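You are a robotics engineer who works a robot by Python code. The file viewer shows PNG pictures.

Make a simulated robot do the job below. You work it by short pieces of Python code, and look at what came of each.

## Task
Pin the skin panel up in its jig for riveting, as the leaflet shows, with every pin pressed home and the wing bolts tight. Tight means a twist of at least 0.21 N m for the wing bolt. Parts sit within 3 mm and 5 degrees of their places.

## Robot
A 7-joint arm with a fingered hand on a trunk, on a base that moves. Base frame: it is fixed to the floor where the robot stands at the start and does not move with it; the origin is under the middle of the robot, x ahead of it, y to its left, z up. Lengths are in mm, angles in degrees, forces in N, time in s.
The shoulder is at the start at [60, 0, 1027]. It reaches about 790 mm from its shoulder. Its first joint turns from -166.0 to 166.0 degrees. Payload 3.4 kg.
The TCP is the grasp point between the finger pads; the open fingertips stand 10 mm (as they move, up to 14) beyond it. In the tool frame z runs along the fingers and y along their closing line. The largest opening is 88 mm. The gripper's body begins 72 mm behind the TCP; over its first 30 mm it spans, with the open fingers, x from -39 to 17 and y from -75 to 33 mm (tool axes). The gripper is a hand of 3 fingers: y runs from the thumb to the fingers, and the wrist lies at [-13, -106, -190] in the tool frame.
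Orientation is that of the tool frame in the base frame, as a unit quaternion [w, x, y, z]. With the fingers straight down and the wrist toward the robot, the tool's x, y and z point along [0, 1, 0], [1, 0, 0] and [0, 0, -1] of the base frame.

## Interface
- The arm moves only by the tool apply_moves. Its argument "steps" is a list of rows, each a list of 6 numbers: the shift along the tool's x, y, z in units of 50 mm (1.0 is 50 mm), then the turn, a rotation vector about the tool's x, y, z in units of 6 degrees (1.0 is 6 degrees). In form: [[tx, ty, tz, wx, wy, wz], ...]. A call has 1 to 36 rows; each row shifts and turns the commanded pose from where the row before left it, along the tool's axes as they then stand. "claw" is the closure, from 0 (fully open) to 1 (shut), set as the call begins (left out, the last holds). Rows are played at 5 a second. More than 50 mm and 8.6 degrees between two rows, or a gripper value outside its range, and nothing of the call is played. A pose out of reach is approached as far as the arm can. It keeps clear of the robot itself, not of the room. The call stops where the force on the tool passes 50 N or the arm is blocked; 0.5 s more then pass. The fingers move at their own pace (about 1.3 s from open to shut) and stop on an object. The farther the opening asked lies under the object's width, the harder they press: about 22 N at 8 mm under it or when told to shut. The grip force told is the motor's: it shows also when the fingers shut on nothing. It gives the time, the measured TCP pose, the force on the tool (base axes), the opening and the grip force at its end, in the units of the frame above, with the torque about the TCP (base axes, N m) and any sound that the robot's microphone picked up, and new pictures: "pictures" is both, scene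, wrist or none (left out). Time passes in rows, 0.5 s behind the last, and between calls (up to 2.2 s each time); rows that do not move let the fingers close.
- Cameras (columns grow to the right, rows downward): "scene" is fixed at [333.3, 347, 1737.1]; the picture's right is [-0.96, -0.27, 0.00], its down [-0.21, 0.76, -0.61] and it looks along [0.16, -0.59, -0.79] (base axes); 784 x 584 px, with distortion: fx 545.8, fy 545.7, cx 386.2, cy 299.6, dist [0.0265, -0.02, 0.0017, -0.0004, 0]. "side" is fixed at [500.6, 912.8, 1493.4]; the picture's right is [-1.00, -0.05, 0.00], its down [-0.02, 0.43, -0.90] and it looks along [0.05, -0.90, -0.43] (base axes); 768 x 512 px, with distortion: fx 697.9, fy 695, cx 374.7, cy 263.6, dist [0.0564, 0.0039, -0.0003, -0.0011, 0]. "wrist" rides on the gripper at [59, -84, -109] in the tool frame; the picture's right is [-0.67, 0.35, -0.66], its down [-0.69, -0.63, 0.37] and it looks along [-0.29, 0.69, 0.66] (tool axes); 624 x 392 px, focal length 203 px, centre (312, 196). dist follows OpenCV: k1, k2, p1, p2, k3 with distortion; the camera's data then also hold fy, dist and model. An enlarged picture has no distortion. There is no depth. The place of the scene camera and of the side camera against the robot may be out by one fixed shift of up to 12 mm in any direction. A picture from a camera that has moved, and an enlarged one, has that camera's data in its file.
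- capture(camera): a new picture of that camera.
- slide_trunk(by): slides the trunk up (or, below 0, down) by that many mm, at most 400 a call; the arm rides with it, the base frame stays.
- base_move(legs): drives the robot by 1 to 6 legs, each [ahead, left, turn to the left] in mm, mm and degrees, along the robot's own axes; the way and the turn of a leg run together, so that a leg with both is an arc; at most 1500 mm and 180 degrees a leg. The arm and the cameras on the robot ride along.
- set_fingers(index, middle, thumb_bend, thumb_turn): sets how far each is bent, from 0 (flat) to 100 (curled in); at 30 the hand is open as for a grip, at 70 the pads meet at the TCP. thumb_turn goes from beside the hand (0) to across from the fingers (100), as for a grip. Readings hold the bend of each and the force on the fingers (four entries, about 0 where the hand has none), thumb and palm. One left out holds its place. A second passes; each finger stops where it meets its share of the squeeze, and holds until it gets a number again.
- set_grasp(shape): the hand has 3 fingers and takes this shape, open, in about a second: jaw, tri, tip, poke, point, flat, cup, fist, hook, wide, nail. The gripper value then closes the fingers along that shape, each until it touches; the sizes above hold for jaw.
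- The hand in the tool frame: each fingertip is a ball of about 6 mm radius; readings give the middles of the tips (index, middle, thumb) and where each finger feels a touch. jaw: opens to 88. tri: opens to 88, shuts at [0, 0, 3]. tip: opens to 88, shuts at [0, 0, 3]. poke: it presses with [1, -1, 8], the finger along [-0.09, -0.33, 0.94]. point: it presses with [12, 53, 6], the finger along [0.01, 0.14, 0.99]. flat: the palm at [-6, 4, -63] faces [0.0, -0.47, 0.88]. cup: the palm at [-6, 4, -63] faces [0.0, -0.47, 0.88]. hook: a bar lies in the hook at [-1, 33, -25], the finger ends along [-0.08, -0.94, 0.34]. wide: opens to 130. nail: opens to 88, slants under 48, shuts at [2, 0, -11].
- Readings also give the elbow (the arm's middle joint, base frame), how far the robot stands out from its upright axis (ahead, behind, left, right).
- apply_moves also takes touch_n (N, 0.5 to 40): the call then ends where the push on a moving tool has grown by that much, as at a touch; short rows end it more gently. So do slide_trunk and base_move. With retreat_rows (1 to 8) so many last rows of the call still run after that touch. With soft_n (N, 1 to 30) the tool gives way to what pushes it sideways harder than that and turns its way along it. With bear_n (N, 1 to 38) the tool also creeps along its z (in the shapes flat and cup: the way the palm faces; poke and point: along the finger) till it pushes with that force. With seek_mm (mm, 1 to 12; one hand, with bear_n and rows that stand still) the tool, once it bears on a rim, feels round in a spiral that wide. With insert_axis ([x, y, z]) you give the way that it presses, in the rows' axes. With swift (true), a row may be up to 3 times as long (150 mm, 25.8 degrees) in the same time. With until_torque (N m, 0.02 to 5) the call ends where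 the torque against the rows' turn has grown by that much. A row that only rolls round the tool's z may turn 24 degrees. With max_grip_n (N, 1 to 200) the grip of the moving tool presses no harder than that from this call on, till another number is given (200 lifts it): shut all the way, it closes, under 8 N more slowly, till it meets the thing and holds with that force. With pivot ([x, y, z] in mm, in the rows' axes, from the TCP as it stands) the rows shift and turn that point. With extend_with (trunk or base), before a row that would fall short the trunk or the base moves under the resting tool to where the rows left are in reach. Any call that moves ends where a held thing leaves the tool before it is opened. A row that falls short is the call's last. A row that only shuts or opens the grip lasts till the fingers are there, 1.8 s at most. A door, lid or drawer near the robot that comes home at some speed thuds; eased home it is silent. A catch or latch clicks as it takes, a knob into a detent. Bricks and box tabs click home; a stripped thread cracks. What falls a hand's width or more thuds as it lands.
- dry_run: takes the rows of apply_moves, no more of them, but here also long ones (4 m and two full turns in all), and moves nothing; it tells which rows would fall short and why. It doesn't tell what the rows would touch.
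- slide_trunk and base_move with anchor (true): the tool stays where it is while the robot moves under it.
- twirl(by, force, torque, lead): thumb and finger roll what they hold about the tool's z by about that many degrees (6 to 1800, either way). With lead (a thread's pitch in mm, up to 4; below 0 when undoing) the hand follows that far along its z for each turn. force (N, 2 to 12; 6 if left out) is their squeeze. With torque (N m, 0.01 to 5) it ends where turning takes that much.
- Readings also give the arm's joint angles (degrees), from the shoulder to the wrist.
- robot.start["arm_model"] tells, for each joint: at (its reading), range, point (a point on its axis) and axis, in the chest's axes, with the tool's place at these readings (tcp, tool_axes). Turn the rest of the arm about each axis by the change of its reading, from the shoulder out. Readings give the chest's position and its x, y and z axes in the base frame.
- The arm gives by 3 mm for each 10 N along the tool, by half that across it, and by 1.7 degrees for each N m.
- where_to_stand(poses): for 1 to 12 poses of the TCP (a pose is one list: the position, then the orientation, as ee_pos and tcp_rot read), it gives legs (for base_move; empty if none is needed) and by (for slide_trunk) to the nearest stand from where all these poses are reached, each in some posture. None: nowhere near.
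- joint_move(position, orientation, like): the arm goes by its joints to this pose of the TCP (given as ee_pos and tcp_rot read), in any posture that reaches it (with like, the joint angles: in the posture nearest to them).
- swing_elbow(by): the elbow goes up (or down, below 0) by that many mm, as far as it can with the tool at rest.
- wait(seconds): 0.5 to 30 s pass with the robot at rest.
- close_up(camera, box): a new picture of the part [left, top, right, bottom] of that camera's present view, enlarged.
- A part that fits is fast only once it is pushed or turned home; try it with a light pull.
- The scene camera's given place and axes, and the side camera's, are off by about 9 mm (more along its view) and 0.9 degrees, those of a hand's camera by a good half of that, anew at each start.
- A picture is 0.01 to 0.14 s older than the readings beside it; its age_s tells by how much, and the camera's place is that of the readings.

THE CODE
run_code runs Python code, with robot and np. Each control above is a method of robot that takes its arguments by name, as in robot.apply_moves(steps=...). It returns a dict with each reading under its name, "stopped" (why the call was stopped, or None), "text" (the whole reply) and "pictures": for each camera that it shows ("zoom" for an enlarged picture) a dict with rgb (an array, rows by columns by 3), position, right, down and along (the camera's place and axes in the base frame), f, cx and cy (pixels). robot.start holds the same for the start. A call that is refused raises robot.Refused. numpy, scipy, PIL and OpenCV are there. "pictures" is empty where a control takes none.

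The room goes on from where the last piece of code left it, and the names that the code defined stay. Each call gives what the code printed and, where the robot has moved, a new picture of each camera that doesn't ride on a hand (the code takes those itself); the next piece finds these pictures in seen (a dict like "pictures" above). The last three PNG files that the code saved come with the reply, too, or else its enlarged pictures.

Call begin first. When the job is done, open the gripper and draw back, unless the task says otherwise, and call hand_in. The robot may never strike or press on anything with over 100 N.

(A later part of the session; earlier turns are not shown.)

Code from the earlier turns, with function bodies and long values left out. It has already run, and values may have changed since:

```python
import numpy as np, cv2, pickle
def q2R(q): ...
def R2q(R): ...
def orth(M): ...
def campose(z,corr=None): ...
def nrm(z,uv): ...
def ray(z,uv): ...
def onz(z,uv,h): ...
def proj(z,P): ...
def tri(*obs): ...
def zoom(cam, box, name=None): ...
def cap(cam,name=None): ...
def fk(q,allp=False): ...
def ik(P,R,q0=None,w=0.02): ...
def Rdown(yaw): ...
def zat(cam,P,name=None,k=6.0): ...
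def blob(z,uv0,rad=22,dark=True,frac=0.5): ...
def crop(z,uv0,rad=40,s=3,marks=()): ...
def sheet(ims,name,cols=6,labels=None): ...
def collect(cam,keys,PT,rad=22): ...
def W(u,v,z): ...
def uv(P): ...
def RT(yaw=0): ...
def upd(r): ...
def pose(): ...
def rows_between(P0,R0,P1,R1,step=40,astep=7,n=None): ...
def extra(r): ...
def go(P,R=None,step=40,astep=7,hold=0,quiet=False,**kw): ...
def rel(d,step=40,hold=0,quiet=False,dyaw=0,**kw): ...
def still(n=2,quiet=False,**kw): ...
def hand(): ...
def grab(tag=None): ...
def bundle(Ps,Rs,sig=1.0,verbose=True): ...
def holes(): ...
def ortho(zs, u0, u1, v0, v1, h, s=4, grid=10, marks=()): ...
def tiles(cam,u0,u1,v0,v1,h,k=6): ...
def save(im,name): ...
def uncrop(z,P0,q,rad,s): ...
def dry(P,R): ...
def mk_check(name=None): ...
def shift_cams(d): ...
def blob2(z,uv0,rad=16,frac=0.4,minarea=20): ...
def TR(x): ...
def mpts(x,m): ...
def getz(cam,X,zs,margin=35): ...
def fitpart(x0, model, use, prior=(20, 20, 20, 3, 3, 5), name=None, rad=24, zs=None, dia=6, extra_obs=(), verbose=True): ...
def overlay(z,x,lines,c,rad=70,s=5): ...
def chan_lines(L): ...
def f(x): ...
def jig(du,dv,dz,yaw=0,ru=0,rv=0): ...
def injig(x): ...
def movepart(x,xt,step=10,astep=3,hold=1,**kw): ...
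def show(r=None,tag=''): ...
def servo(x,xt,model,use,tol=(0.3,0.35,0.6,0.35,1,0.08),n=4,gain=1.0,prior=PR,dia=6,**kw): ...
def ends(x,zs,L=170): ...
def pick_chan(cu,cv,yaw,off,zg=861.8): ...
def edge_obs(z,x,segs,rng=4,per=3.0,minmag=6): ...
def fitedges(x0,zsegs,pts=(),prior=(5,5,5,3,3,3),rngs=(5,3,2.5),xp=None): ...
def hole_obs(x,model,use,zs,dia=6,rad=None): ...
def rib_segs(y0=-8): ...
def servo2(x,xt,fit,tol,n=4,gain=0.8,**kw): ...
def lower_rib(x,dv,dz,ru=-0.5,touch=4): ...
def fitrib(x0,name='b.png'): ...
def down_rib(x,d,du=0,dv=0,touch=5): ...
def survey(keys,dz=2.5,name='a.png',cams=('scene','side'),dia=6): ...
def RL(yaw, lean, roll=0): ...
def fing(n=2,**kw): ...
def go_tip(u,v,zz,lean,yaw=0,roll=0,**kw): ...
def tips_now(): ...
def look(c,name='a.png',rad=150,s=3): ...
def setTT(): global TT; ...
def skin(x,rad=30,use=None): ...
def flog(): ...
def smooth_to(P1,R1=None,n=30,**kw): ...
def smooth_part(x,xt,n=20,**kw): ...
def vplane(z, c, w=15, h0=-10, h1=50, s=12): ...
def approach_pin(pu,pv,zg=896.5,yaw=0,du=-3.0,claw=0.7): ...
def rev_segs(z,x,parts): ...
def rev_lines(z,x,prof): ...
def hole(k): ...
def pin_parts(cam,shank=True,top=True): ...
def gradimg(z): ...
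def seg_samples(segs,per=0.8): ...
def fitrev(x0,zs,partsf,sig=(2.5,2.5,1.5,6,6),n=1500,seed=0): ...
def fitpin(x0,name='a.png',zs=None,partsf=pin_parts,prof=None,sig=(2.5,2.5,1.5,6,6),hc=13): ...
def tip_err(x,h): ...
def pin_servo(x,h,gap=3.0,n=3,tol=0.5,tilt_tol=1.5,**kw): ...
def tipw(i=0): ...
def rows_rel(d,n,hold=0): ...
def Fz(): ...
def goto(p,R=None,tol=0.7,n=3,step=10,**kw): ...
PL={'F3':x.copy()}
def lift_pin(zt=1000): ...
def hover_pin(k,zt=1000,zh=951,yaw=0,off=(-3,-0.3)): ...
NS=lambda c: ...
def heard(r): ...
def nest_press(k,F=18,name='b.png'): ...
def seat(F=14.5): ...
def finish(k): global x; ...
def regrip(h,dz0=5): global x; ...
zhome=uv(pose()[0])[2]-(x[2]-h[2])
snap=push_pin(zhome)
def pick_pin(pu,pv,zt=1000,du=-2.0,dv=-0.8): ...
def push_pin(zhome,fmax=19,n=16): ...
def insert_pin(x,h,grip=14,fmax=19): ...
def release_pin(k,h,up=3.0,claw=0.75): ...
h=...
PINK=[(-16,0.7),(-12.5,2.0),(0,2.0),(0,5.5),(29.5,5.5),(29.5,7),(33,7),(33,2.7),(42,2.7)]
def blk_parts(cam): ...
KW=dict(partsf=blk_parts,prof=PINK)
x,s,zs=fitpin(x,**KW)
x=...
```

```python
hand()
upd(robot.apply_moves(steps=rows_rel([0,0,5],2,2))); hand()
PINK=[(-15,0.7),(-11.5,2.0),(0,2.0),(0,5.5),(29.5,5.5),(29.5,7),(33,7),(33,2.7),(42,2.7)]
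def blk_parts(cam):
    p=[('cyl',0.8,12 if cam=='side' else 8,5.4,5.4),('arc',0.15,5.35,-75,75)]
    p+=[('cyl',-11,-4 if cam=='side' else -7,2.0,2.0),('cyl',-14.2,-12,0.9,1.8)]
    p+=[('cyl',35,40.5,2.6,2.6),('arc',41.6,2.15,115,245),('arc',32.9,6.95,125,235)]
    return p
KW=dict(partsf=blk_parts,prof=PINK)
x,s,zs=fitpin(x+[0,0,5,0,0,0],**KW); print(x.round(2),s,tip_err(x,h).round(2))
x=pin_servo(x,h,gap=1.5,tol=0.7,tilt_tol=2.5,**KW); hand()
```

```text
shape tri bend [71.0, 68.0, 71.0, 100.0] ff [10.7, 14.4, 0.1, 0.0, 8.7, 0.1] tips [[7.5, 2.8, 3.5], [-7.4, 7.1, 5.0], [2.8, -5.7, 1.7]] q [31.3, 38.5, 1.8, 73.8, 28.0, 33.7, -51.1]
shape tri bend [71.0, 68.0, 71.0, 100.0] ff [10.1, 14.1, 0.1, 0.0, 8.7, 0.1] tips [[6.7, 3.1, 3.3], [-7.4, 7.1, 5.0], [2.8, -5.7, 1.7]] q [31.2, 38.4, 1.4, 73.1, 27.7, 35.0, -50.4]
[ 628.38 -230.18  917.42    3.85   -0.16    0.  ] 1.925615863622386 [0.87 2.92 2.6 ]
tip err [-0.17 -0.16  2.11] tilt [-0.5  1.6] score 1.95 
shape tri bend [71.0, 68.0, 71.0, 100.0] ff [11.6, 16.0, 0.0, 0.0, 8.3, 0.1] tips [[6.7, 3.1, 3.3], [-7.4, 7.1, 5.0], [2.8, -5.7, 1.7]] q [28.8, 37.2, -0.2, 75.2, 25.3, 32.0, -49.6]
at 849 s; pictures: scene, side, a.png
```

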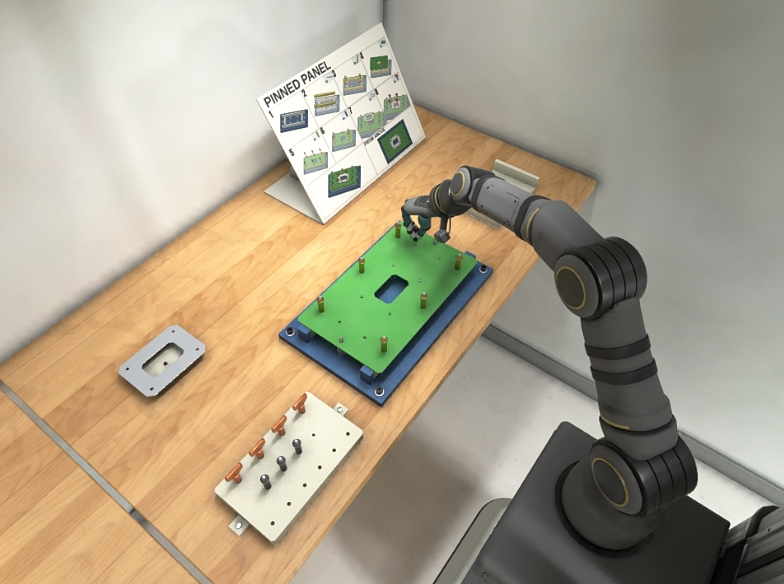

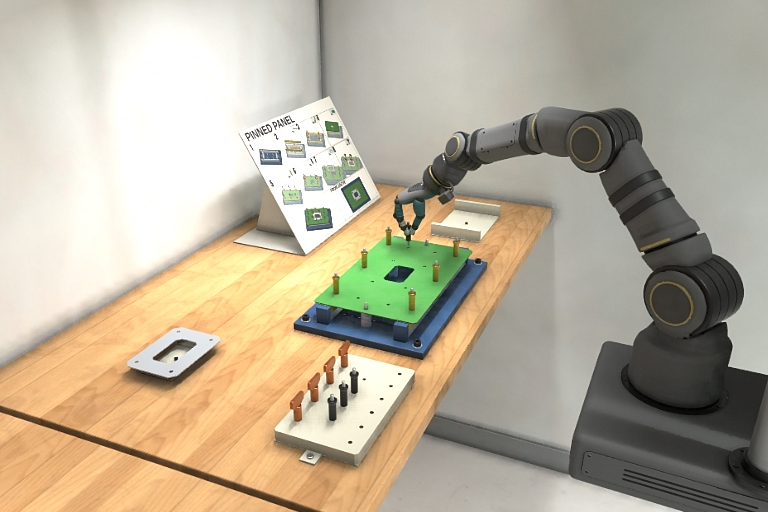

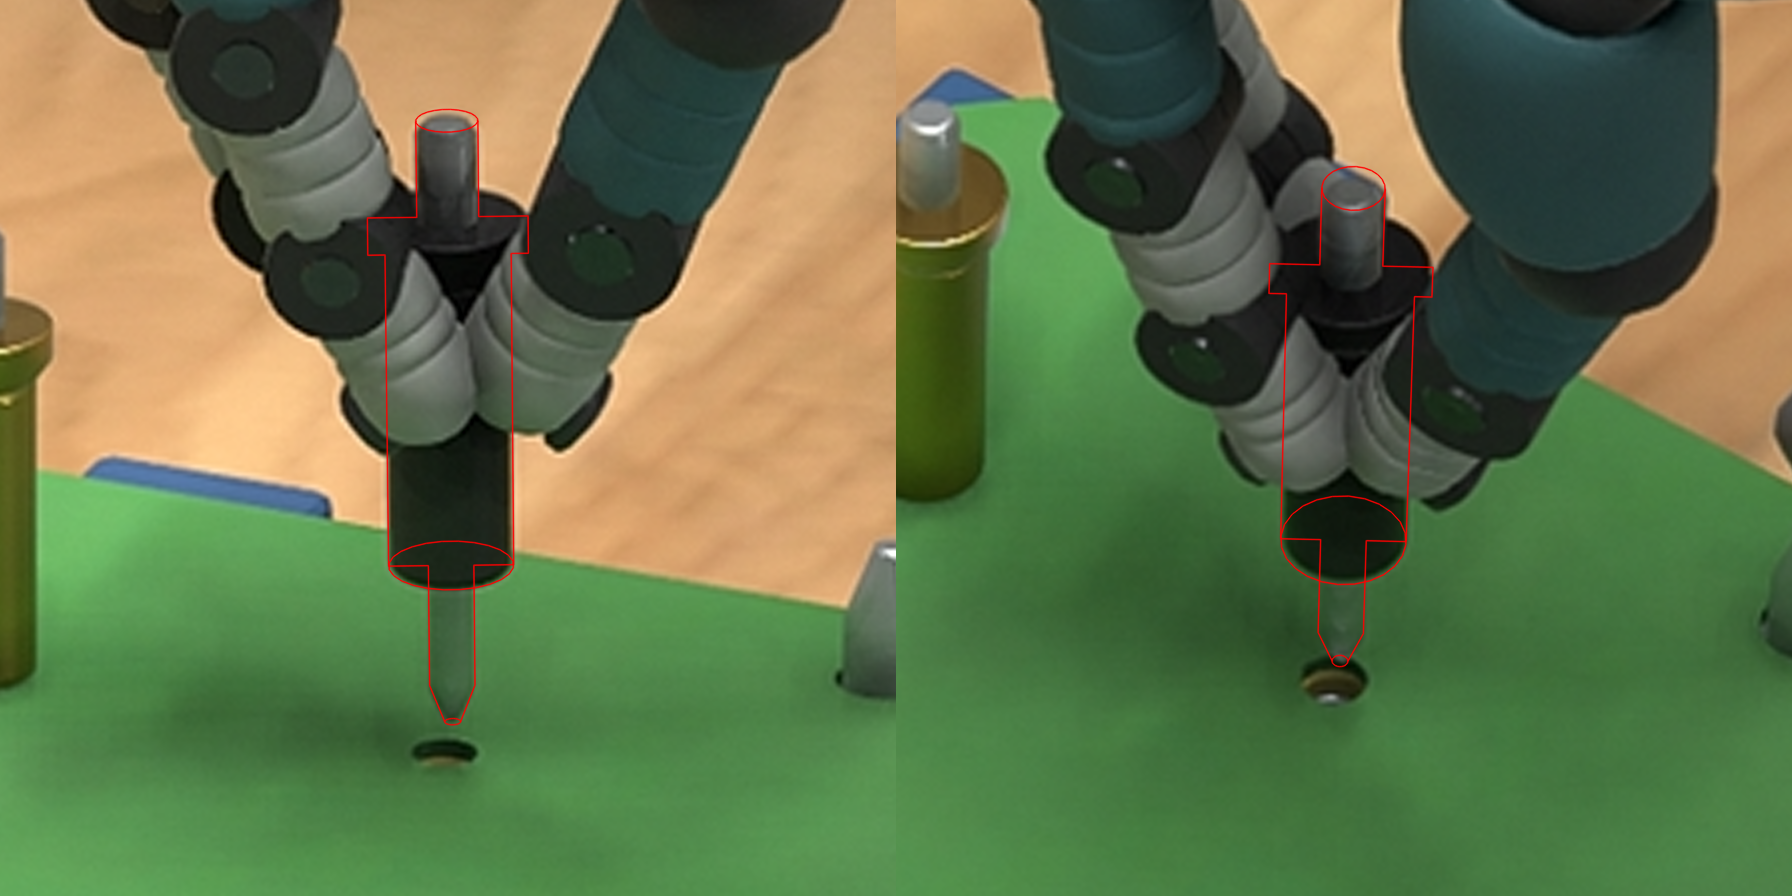

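```python
def start_pin(x,h,fmax=6.5):
    zhome=uv(pose()[0])[2]-(x[2]-h[2]); te=tip_err(x,h); d=x[2]-h[2]-5
    r=upd(robot.apply_moves(steps=rows_rel([-te[0]*0.7,-te[1]*0.7,-1.5],1)+rows_rel([0,0,-d+1.5],int(d/1.5)),touch_n=4)); show()
    dep=uv(pose()[0])[2]-zhome
    if dep>13: print('stopped high',dep); return None
    snap=push_pin(zhome,fmax=fmax,n=9)
    x,s,zs=fitpin(np.r_[h+[0,0,6],0,0,0],partsf=NS,sig=(1.5,1.5,3,4,4)); print(x.round(2),s,'above skin',x[2]-h[2])
    return x
x2=start_pin(x,h)
```

```text
t=852 uvz [ 624.2 -231.   933.4] yaw 0.1 lean 2.3 -7.7 F [-0.7 -0.9 -0.5]  M [-0.   -0.02 -0.01] w 0.1 g 9.9 STOP:stopped in row 9: the force on the tool changed by as much as was asked; the commanded pose now lies on the row's line, as far along as the tool got
  left 7.3 [ 624.4 -231. ] F [ 0.3 -0.1  0.2] [8.8, 14.5] 8.9 [70.0, 68.0, 69.0] [] 
  left 7.2 [ 624.5 -231. ] F [ 0.6 -0.6  2.8] [8.5, 14.7] 8.8 [71.0, 68.0, 69.0] [] 
  left 4.9 [ 623.5 -231.6] F [ 0.8 -0.2  2.8] [8.5, 14.6] 8.7 [70.0, 68.0, 69.0] [] 
  left 6.0 [ 624.4 -231.6] F [0.4 0.5 4. ] [8.9, 14.7] 8.9 [71.0, 68.0, 69.0] [] 
  left 5.5 [ 624.5 -231.4] F [ 0.1 -0.4  4.6] [8.9, 15.3] 9.0 [71.0, 68.0, 69.0] [] 
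  left 4.0 [ 623.7 -230.9] F [0.2 0.2 7.4] [9.1, 15.7] 9.9 [71.0, 68.0, 69.0] [] 
[ 628.27 -231.56  904.28   -0.12    1.38    0.  ] 1.758988437396229 above skin 5.429256189951161
at 857 s; pictures: scene, side, a.png
```

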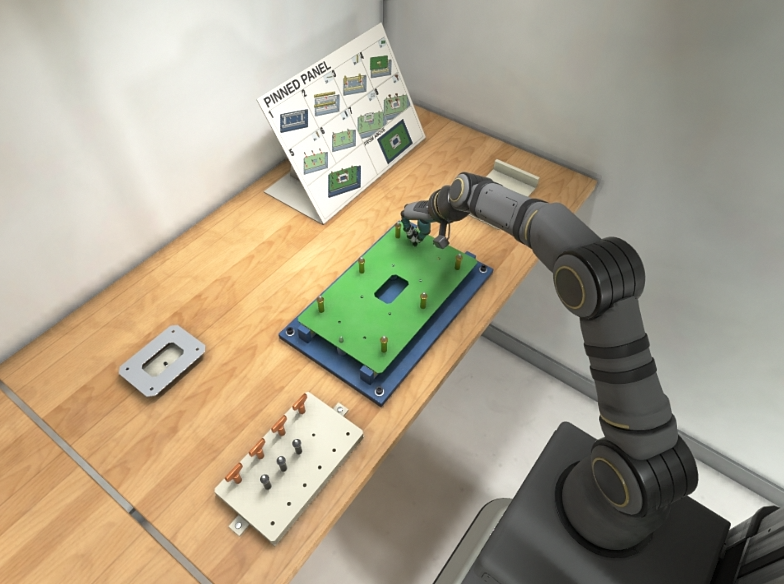

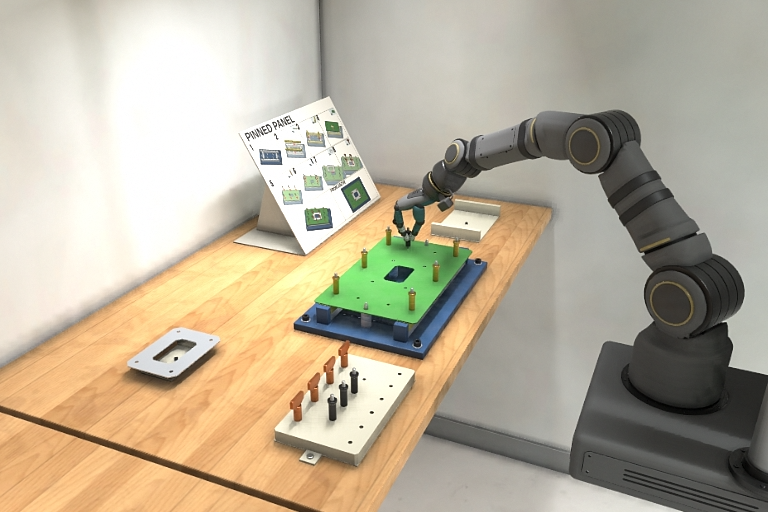

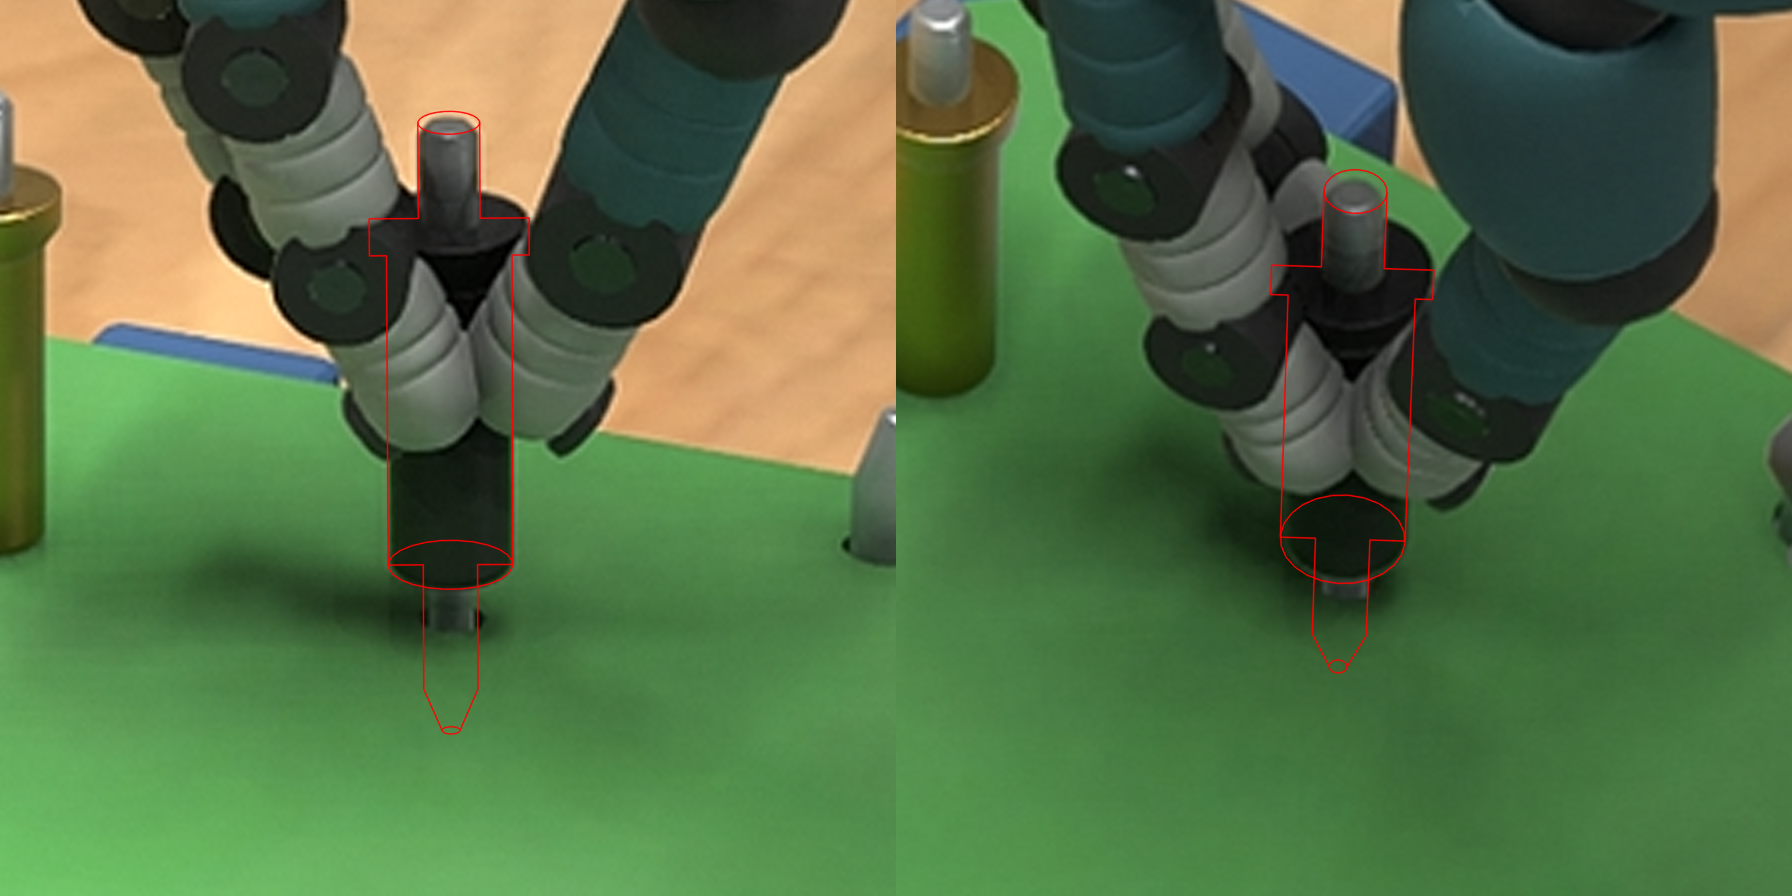

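```python
x=x2; zhome=uv(pose()[0])[2]-(x[2]-h[2])
still(2,claw=1.0,max_grip_n=12); hand()
snap=push_pin(zhome); print(snap)
if snap: seat(); release_pin('B1',h)
else:
    x,s,zs=fitpin(np.r_[h+[0,0,3],0,0,0],partsf=NS,sig=(1.5,1.5,3,4,4)); print(x.round(2),s,'above skin',x[2]-h[2])
```

```text
t=858 uvz [ 623.6 -231.7  928. ] yaw 0.2 lean 2.5 -7.7 F [-0.1 -0.1  7.6] (mean) M [-0.    0.03 -0.02] w 0.0 g 12.2 
shape tri bend [71.0, 69.0, 71.0, 100.0] ff [4.5, 9.9, 0.1, 0.1, 11.0, 0.0] tips [[7.7, 3.6, 3.4], [-8.7, 7.4, 2.4], [2.0, -4.7, 2.8]] q [29.4, 38.3, 0.7, 76.1, 25.9, 29.8, -50.9]
  left 4.0 [ 623.  -230.9] F [-0.8 -0.5  9. ] [9.1, 17.8] 14.0 [71.0, 69.0, 71.0] [] 
  left 3.7 [ 623.3 -230.8] F [-0.6 -1.3 10.6] [9.0, 17.2] 14.0 [71.0, 68.0, 71.0] [] 
  left 3.8 [ 623.7 -231.4] F [ 0.1 -1.  11.9] [9.8, 16.7] 13.4 [71.0, 68.0, 71.0] [] 
  left -0.9 [ 624.  -231.7] F [-0.8 -1.9 10.9] [9.2, 16.5] 13.7 [71.0, 68.0, 71.0] ['heard: snap'] 
True
  seat dz -1.8 [-1.2  0.5 10.4] [70.0, 69.0, 71.0] []
  seat dz -1.9 [-1.7 -0.8 12.1] [70.0, 69.0, 71.0] []
  seat dz -2.1 [-1.9  0.5 13.7] [70.0, 69.0, 71.0] []
  seat dz -2.2 [-0.8  0.4 16. ] [70.0, 69.0, 71.0] []
 t=866 uvz [ 623.9 -230.6  921.5] yaw 0.1 lean 2.8 -7.9 F [-0.4 -1.4 12.2]  M [ 0.03 -0.06 -0.02] w 0.0 g 11.7 
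shape tri bend [60.0, 60.0, 59.0, 100.0] ff [0.0, 0.0, 0.1, 0.0, 0.1, 0.0] tips [[7.6, 17.3, 3.4], [-7.9, 16.8, 3.2], [-0.2, -16.7, 1.8]] q [29.9, 38.6, 1.4, 76.9, 26.2, 28.5, -51.6]
 t=872 uvz [ 624.7 -230.2  946.6] yaw 0.1 lean 2.4 -8.2 F [0.9 0.  0. ]  M [-0.02  0.02  0.02] w 24.3 g 0.1 
B1 [ 627.97 -232.08  898.96    0.82    0.98    0.  ] score 2.19 above skin 0.10
at 872 s; pictures: scene, side, b.png
```

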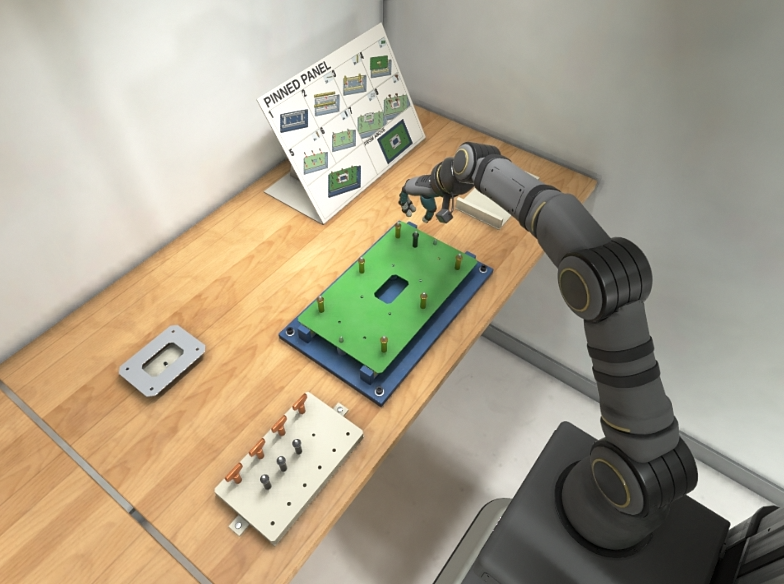

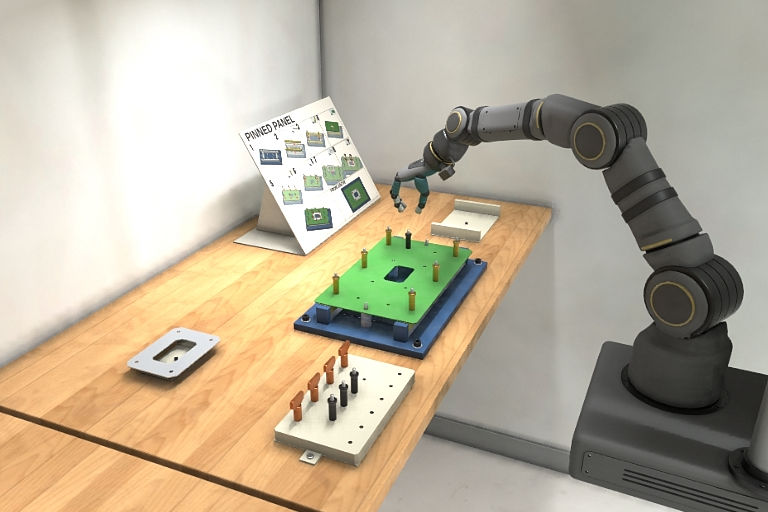

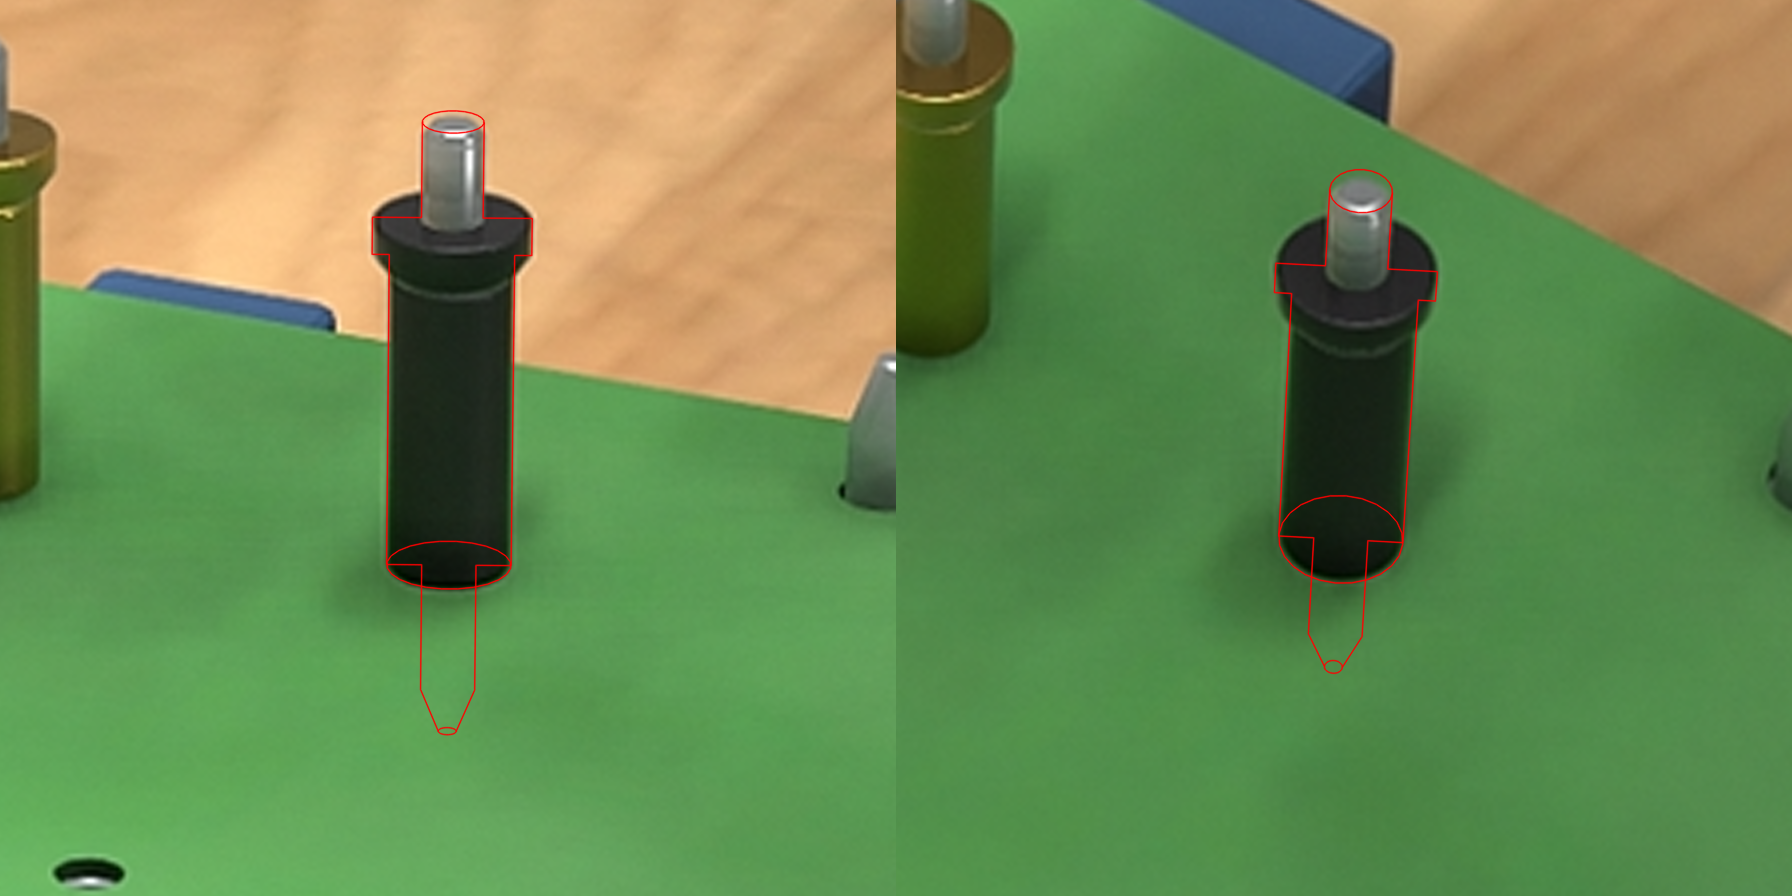

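```python
def pick_pin(pu,pv,zt=1000,du=-2.0,dv=-1.2):
    P=uv(pose()[0])
    if P[2]<zt-8: go(W(P[0],P[1],zt),quiet=True)
    x,s,_=fitpin(np.array([pu,pv,870,0,0,0]),name=None,partsf=NS,sig=(1.0,1.0,1,2,2)); c=uv(mpts(x,[0,0,22])); print('rack pin',x.round(2),'score %.2f'%s,c.round(2))
    if np.hypot(c[0]-pu,c[1]-pv)<1.2: pu,pv=(c[0]+pu)/2,(c[1]+pv)/2
    tg=np.array([pu+du,pv+dv,896.8])
    go(W(tg[0],tg[1],zt),RT(0),quiet=True,claw=0.72,max_grip_n=6)
    go(W(tg[0],tg[1],945),RT(0),quiet=True)
    go(W(tg[0],tg[1],925),RT(0),step=10,hold=1,quiet=True)
    r=go(W(tg[0],tg[1],899),RT(0),step=4,touch_n=3,quiet=True)
    if r['stopped']: show(); return False
    go(W(*tg),RT(0),step=2,hold=2)
    if np.abs(uv(pose()[0])-tg).max()>1.2: rel((tg-uv(pose()[0]))*0.6,hold=2)
    for t in range(3):
        r=still(8,claw=1.0,max_grip_n=6,quiet=True)
        r=still(3,claw=1.0,max_grip_n=7.5); hand()
        ff=r['finger forces']; b=r['bend']
        if min(ff[0],ff[1])>=0.8 and ff[4]>=2.5 and abs(b[0]-b[1])<=1.1: break
        print('uneven grip'); still(4,claw=0.72,quiet=True); upd(robot.apply_moves(steps=rows_rel([0,-0.8*np.sign(b[0]-b[1]),0],1,2)))
    else: return False
    lift_pin(zt); return True
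def hover_pin(k,zt=1000,zh=953,yaw=0,off=(-2,-1),**kw):
    h=hole(k)
    go(W(h[0]+off[0],h[1]+off[1],zt),RT(yaw),step=30,quiet=True)
    go(W(h[0]+off[0],h[1]+off[1],zh),RT(yaw),step=15,hold=2)
    P=uv(pose()[0]); x0=np.array([P[0]+2.0,P[1],P[2]-26,0,0,0])
    x,s,zs=fitpin(x0,**kw); print('pin',x.round(2),'score %.2f'%s,'tip err',tip_err(x,h).round(2)); hand()
    return x,h
if pick_pin(526.1,245.1):
    x,h=hover_pin('B2',**KW)
    x=pin_servo(x,h,gap=2,tol=0.7,tilt_tol=2,**KW); hand()
```

```text
rack pin [526.22 245.2  870.04   0.63   0.31   0.  ] score 2.34 [526.34 244.96 892.04]
 t=882 uvz [523.7 243.2 896.4] yaw 0.2 lean 0.2 0.1 F [ 0.3 -0.3  0.4] (mean) M [-0.02  0.    0.03] w 26.3 g 0.0 
 t=885 uvz [523.6 243.3 896.4] yaw 0.2 lean 0.2 0.1 F [ 0.1 -0.1  0.2] (mean) M [ 0.    0.   -0.03] w 3.1 g 7.8 
shape tri bend [70.0, 70.0, 67.0, 100.0] ff [2.9, 3.6, 0.1, 0.0, 6.3, 0.1] tips [[8.6, 6.2, 3.8], [-8.5, 6.0, 3.0], [-0.1, -10.7, 1.6]] q [-36.9, 21.6, -4.5, 107.9, -44.8, 24.5, 69.3]
 t=888 uvz [524.8 243.1 999.6] yaw 0.2 lean 0.2 0.1 F [ 0.2 -0.6  0. ]  M [-0.01  0.02  0.01] w 2.8 g 7.5 
shape tri bend [70.0, 70.0, 67.0, 100.0] ff [3.3, 4.3, 0.0, 0.1, 5.8, 0.1] tips [[7.4, 4.5, 3.4], [-7.8, 4.9, 3.7], [-0.4, -8.6, 2.1]] q [-31.2, 12.1, 1.8, 100.0, -30.9, 39.2, 51.2]
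 t=893 uvz [ 565.7 -233.   953. ] yaw -0.2 lean -0.1 -0.1 F [-0.1  0.3 -0.3] (mean) M [ 0.   -0.03  0.01] w 4.0 g 7.9 
pin [ 564.88 -231.02  926.79    3.55    5.48    0.  ] score 1.99 tip err [-4.2   2.15 12.16]
shape tri bend [70.0, 70.0, 66.0, 100.0] ff [5.1, 6.5, 0.0, 0.0, 6.3, 0.1] tips [[7.4, 4.5, 3.4], [-7.4, 5.3, 3.2], [0.8, -8.7, 0.7]] q [27.8, 29.9, -9.7, 84.0, 39.8, 41.6, -60.1]
tip err [-0.77  1.57  2.1 ] tilt [1.9 1.4] score 1.90 
tip err [0.43 0.01 2.3 ] tilt [1.  0.5] score 1.92 
shape tri bend [70.0, 70.0, 66.0, 100.0] ff [6.5, 7.6, 0.0, 0.0, 6.6, 0.1] tips [[7.4, 4.5, 3.4], [-7.4, 5.3, 3.2], [0.8, -8.7, 0.7]] q [32.4, 26.0, -3.2, 94.2, 49.8, 28.9, -75.6]
at 896 s; pictures: scene, side, a.png
```

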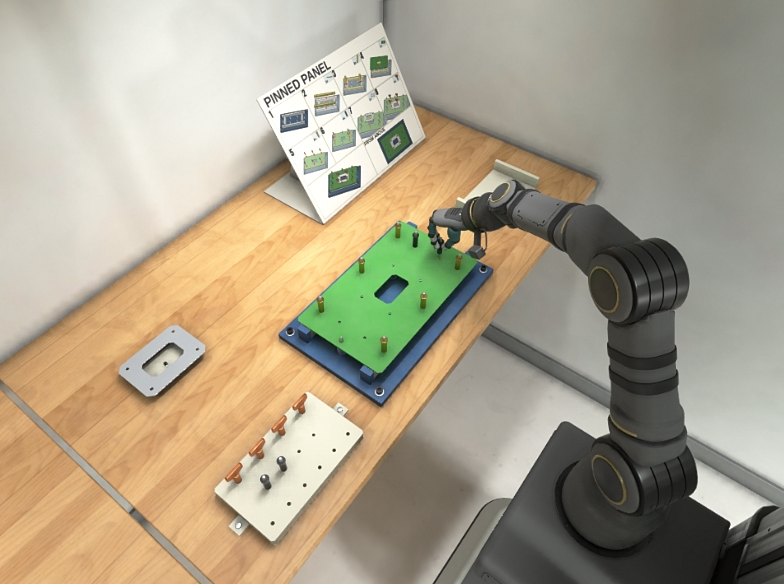

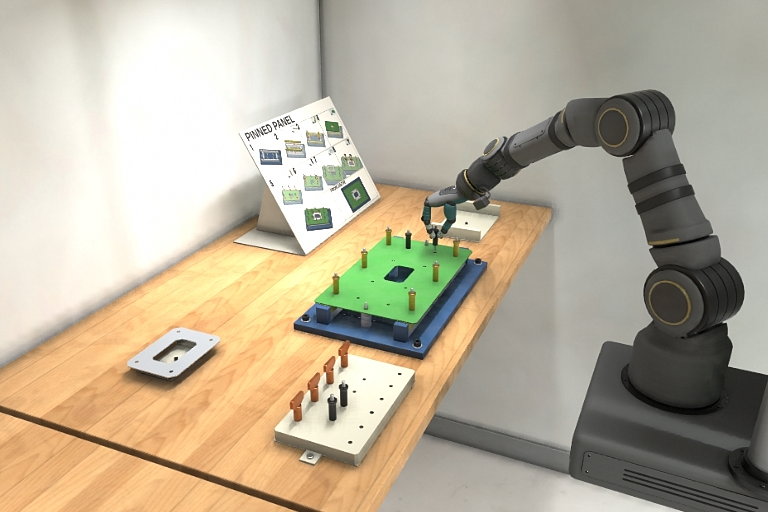

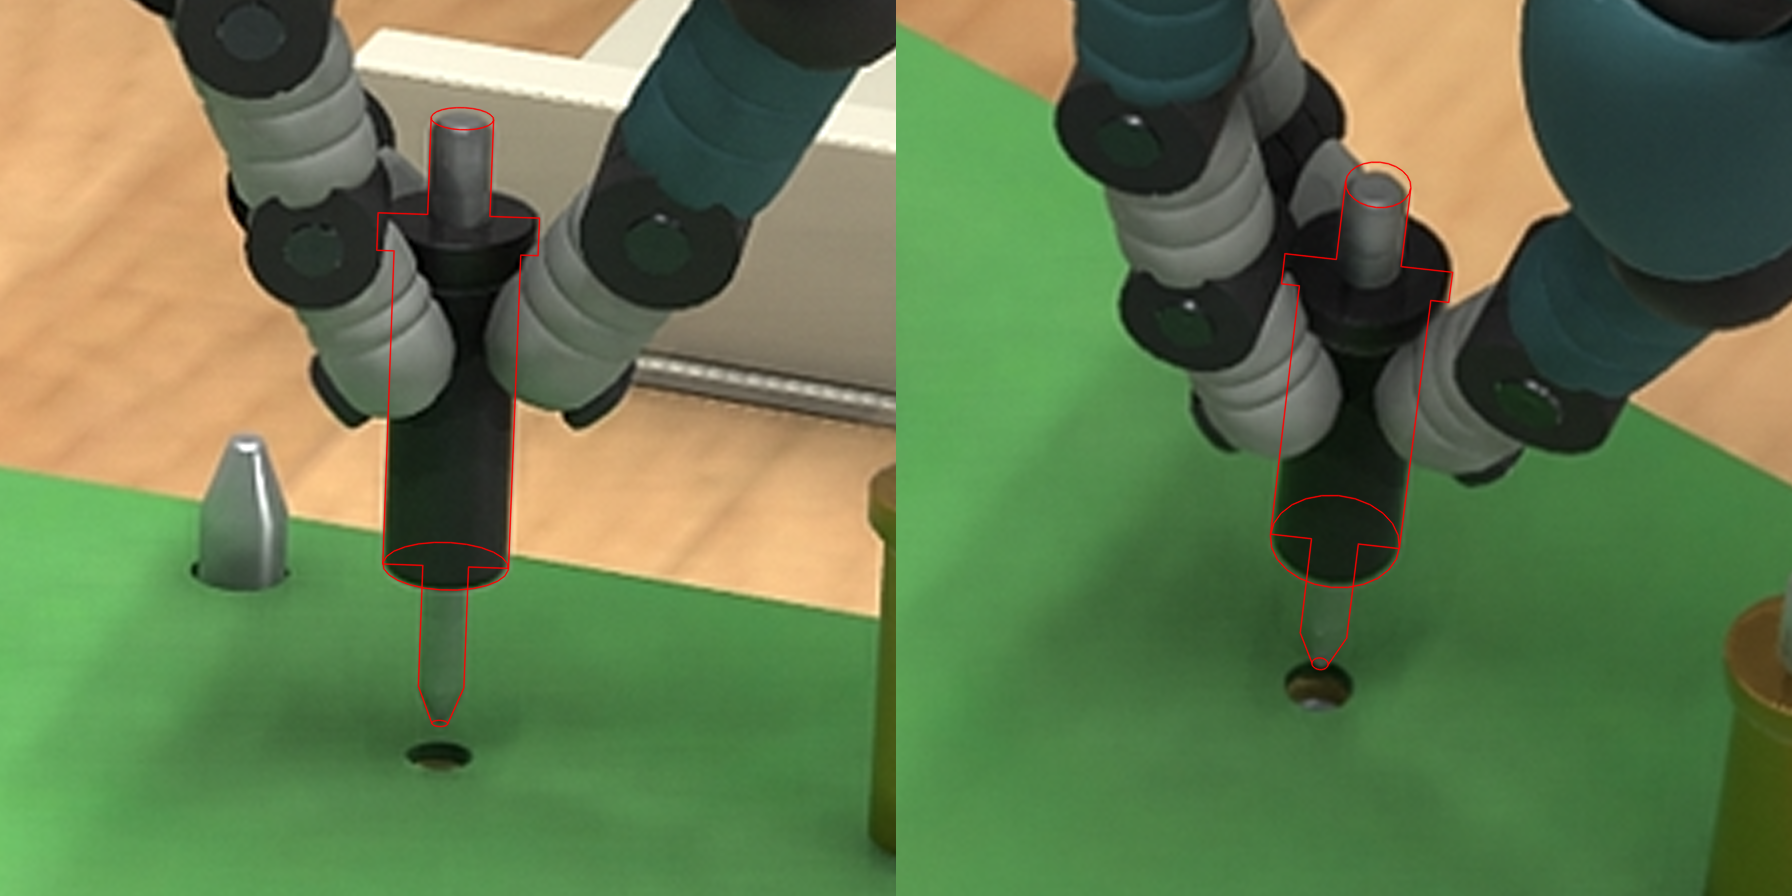

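```python
def finish(k):
    global x
    snap=insert_pin(x,h,grip=12); print('snap',snap); show()
    if snap: release_pin(k,h)
    else:
        x,s,zs=fitpin(np.r_[h+[0,0,5],0,0,0],partsf=NS,sig=(1.5,1.5,3,4,4)); print(x.round(2),s,'above skin',x[2]-h[2])
    return snap
finish('B2')
```

```text
zhome 926.0
 t=898 uvz [ 565.4 -231.9  935.6] yaw 0.5 lean 6.8 -5.3 F [ 0.6 -0.8  0.7]  M [ 0.01 -0.03 -0.01] w 2.4 g 7.2 STOP:stopped in row 8: the force on the tool changed by as much as was asked; the commanded pose now lies on the row's line, as far along as the tool got
  left 9.5 [ 565.1 -232.5] F [ 0.3 -0.5  2.6] [11.9, 15.8] 10.8 [68.0, 70.0, 67.0] [] 
  left 9.9 [ 564.6 -232.7] F [ 0.2 -1.6  4.2] [12.5, 17.2] 11.5 [69.0, 70.0, 68.0] [] 
  left 6.4 [ 564.6 -233.6] F [ 0.5 -1.1  3.4] [8.8, 13.5] 10.7 [68.0, 70.0, 68.0] [] 
  left 6.2 [ 564.8 -233.8] F [ 0.4 -0.7  5. ] [8.9, 13.3] 10.8 [68.0, 70.0, 68.0] [] 
  left 5.8 [ 564.6 -232.7] F [ 0.4 -1.2  5.7] [8.9, 13.3] 10.9 [68.0, 70.0, 68.0] [] 
  left 5.4 [ 566.8 -233.3] F [ 0.7 -1.3  8.5] [8.8, 13.0] 11.2 [68.0, 70.0, 68.0] [] 
  left 5.1 [ 567.2 -233.6] F [ 0.3 -0.6  9.7] [8.0, 12.1] 10.9 [68.0, 70.0, 68.0] [] 
  left 2.7 [ 565.7 -234.1] F [0.5 0.5 9.5] [7.4, 8.3] 10.7 [69.0, 70.0, 68.0] [] 
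  left 2.3 [ 566. -234.] F [ 0.5 -0.  11.3] [7.7, 9.6] 11.0 [69.0, 70.0, 68.0] [] 
  left 0.9 [ 564.8 -233.1] F [ 0.3 -1.  13.6] [8.2, 12.0] 11.6 [69.0, 70.0, 68.0] [] 
  left -1.2 [ 565.4 -232.2] F [-0.9 -1.1 15. ] [9.9, 11.8] 12.2 [69.0, 70.0, 67.0] [] 
  left 0.1 [ 564.5 -233.2] F [-1. -1. 16.] [10.5, 12.2] 11.9 [69.0, 71.0, 67.0] [] 
  left -3.1 [ 564.3 -234.8] F [-1.7 -0.7 12.8] [10.7, 12.2] 11.6 [69.0, 71.0, 67.0] ['heard: snap'] 
  seat dz -0.1 [-0.7 -0.7 14.9] [69.0, 71.0, 67.0] []
snap True
 t=912 uvz [ 564.1 -234.8  922.8] yaw 0.5 lean 7.3 -5.8 F [-0.7 -0.7 14.9] (mean) M [-0.06 -0.02  0.01] w 2.3 g 11.9 
 t=913 uvz [ 563.9 -234.7  922.9] yaw 0.5 lean 7.2 -5.6 F [-1.  -1.  10.8]  M [-0.03 -0.06  0.  ] w 2.3 g 12.0 
shape tri bend [60.0, 60.0, 59.0, 100.0] ff [0.0, 0.0, 0.0, 0.1, 0.2, 0.1] tips [[6.9, 16.5, 2.5], [-7.7, 17.1, 2.6], [-0.2, -18.1, 1.9]] q [35.2, 27.7, 0.1, 96.2, 54.0, 25.5, -81.6]
 t=918 uvz [ 566.5 -233.3  947.2] yaw 0.4 lean 6.9 -5.3 F [ 0.3 -0.3 -0.4]  M [ 0.   -0.01 -0.01] w 23.9 g 0.1 
B2 [ 568.   -232.53  899.08    1.11    1.71    0.  ] score 2.00 above skin 0.35
at 919 s; pictures: scene, side, b.png
```

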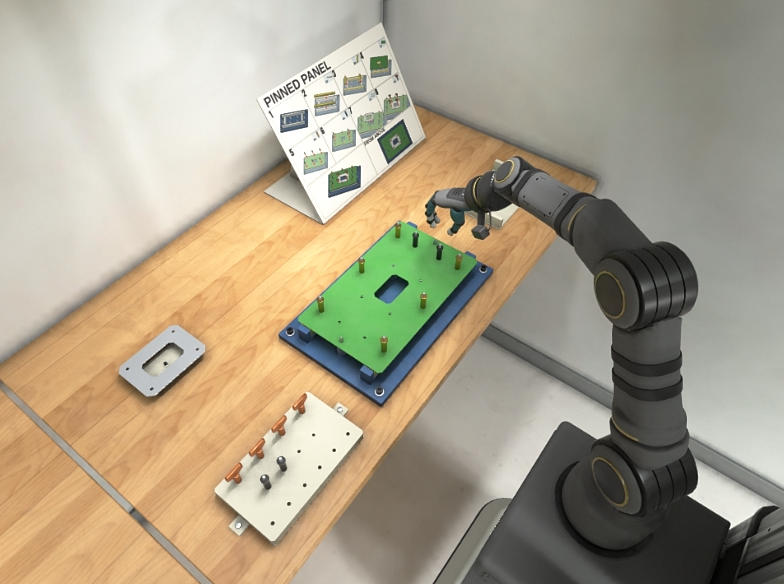

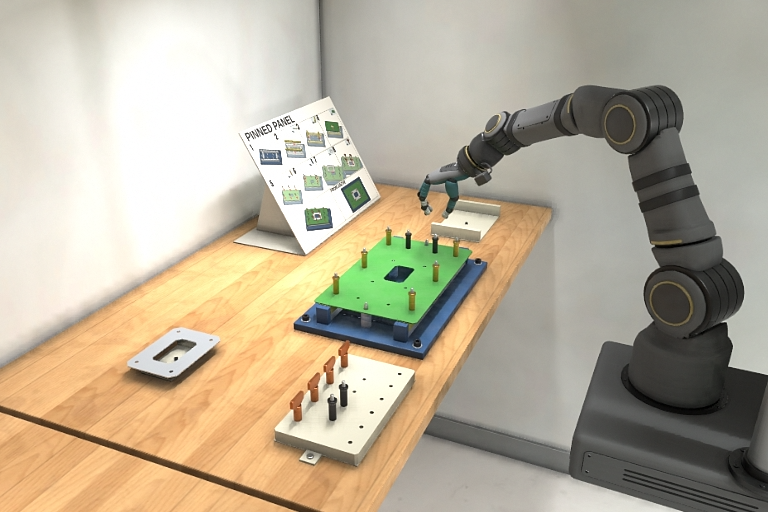

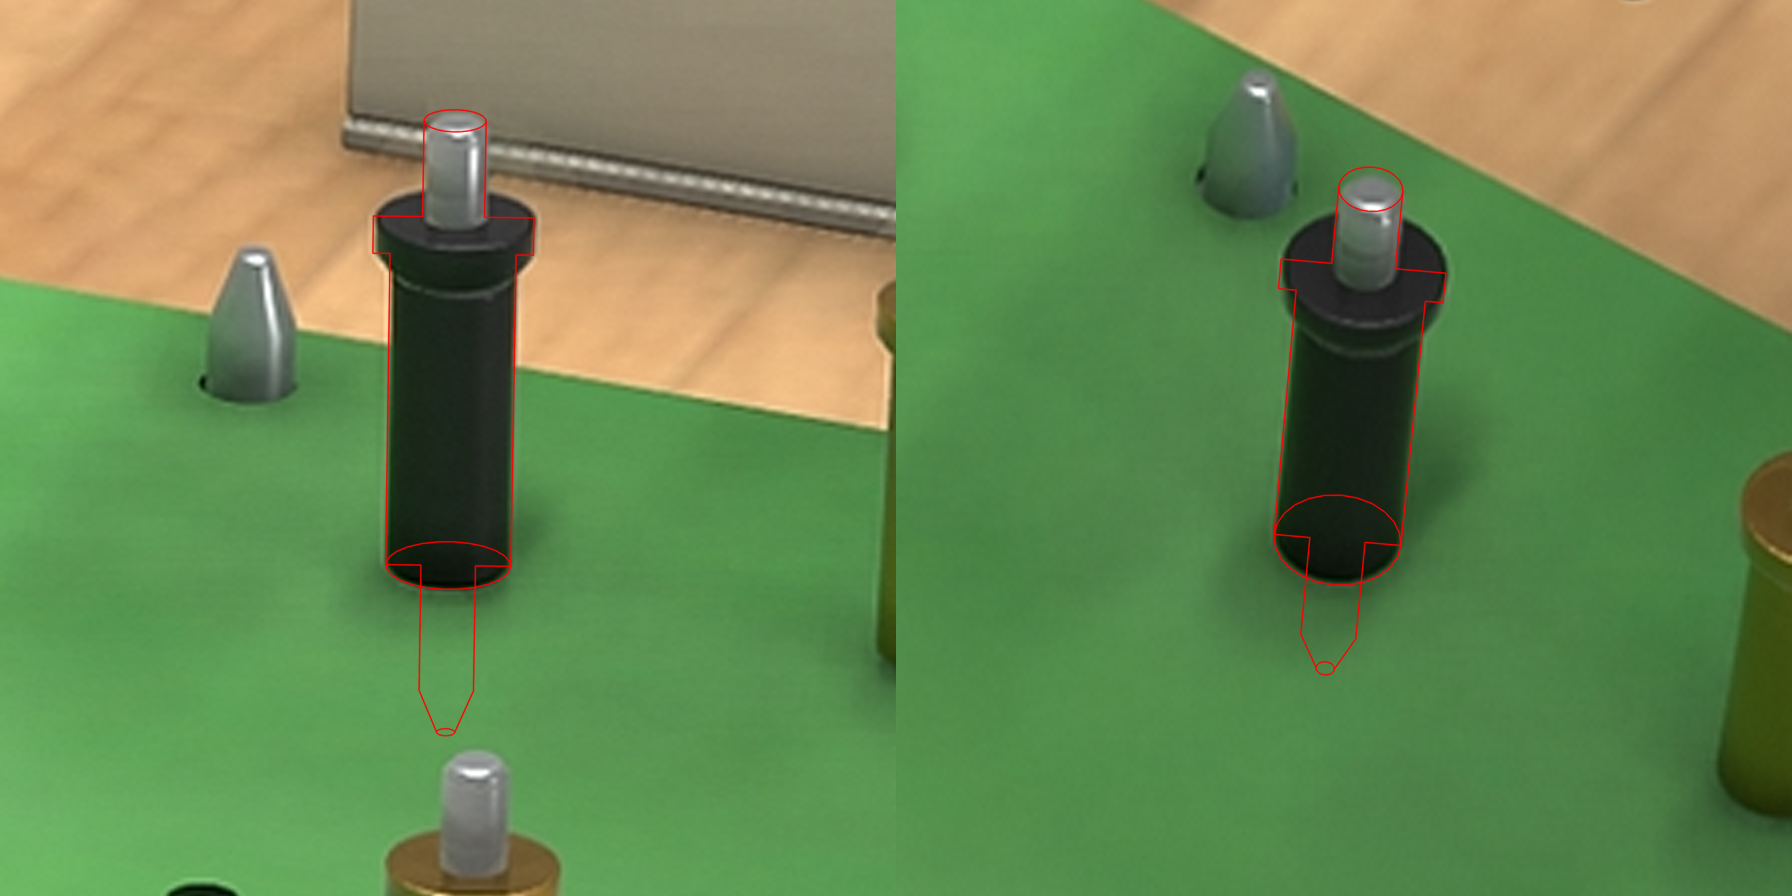

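```python
if pick_pin(526.1,281.3):
    x,h=hover_pin('A1',**KW)
    x=pin_servo(x,h,gap=2,tol=0.7,tilt_tol=2,**KW); hand(); show()
```

```text
rack pin [526.04 281.25 870.18   0.68   0.43   0.  ] score 2.30 [526.2  280.99 892.18]
 t=928 uvz [522.3 280.7 895.4] yaw 0.3 lean -0.2 0.3 F [ 0.3 -0.6 -0.2] (mean) M [ 0.01 -0.01 -0.02] w 25.5 g 0.0 
 t=928 uvz [525.3 280.2 896.8] yaw 0.3 lean -0.2 0.3 F [-0.1  0.4  0.3] (mean) M [ 0.01 -0.02  0.  ] w 25.5 g 0.0 
 t=932 uvz [525.5 280.1 896.8] yaw 0.3 lean -0.2 0.3 F [-0.1 -0.1  0.3] (mean) M [-0.01  0.03 -0.01] w 4.5 g 7.8 
shape tri bend [70.0, 69.0, 67.0, 100.0] ff [3.1, 4.2, 0.0, 0.0, 6.6, 0.0] tips [[7.7, 6.0, 2.8], [-7.2, 6.8, 2.7], [0.3, -8.6, 2.5]] q [-34.7, 25.4, 2.7, 101.9, -47.2, 30.0, 72.9]
 t=934 uvz [523.9 278.  999.3] yaw 0.3 lean -0.2 0.3 F [0.2 0.8 0.1]  M [-0.02  0.02  0.01] w 4.5 g 7.8 
shape tri bend [70.0, 69.0, 67.0, 100.0] ff [3.7, 4.0, 0.1, 0.0, 6.8, 0.0] tips [[7.7, 6.0, 2.8], [-7.2, 6.8, 2.7], [0.3, -8.6, 2.5]] q [-29.8, 16.6, 8.4, 94.3, -34.5, 43.4, 56.4]
 t=938 uvz [624.9  16.6 951.5] yaw 0.3 lean -0.1 -0.2 F [-0.   0.  -0.4] (mean) M [ 0.02 -0.02 -0.03] w 4.4 g 7.6 
pin [625.55  18.73 924.87   2.34   2.06   0.  ] score 1.93 tip err [-1.9   1.41  9.77]
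shape tri bend [70.0, 69.0, 67.0, 100.0] ff [3.9, 4.5, 0.0, 0.0, 6.5, 0.1] tips [[7.7, 6.0, 2.8], [-7.2, 6.8, 2.7], [1.2, -8.6, 2.0]] q [7.7, 24.2, 7.5, 92.8, -3.5, 26.4, -0.3]
tip err [0.14 1.34 1.99] tilt [0.2 0.5] score 1.83 
tip err [ 0.61 -0.3   2.25] tilt [ 0.  -0.1] score 1.80 
shape tri bend [70.0, 69.0, 67.0, 100.0] ff [3.9, 4.6, 0.0, 0.0, 6.6, 0.1] tips [[7.7, 6.0, 2.8], [-7.2, 6.8, 2.7], [1.2, -8.6, 2.0]] q [4.5, 23.7, 4.6, 95.8, -7.3, 21.4, 3.0]
 t=940 uvz [624.3  16.7 943.8] yaw 0.4 lean 2.2 -2.6 F [ 0.4 -0.8 -0.8]  M [0.01 0.01 0.  ] w 4.4 g 7.3
at 940 s; pictures: scene, side, a.png
```

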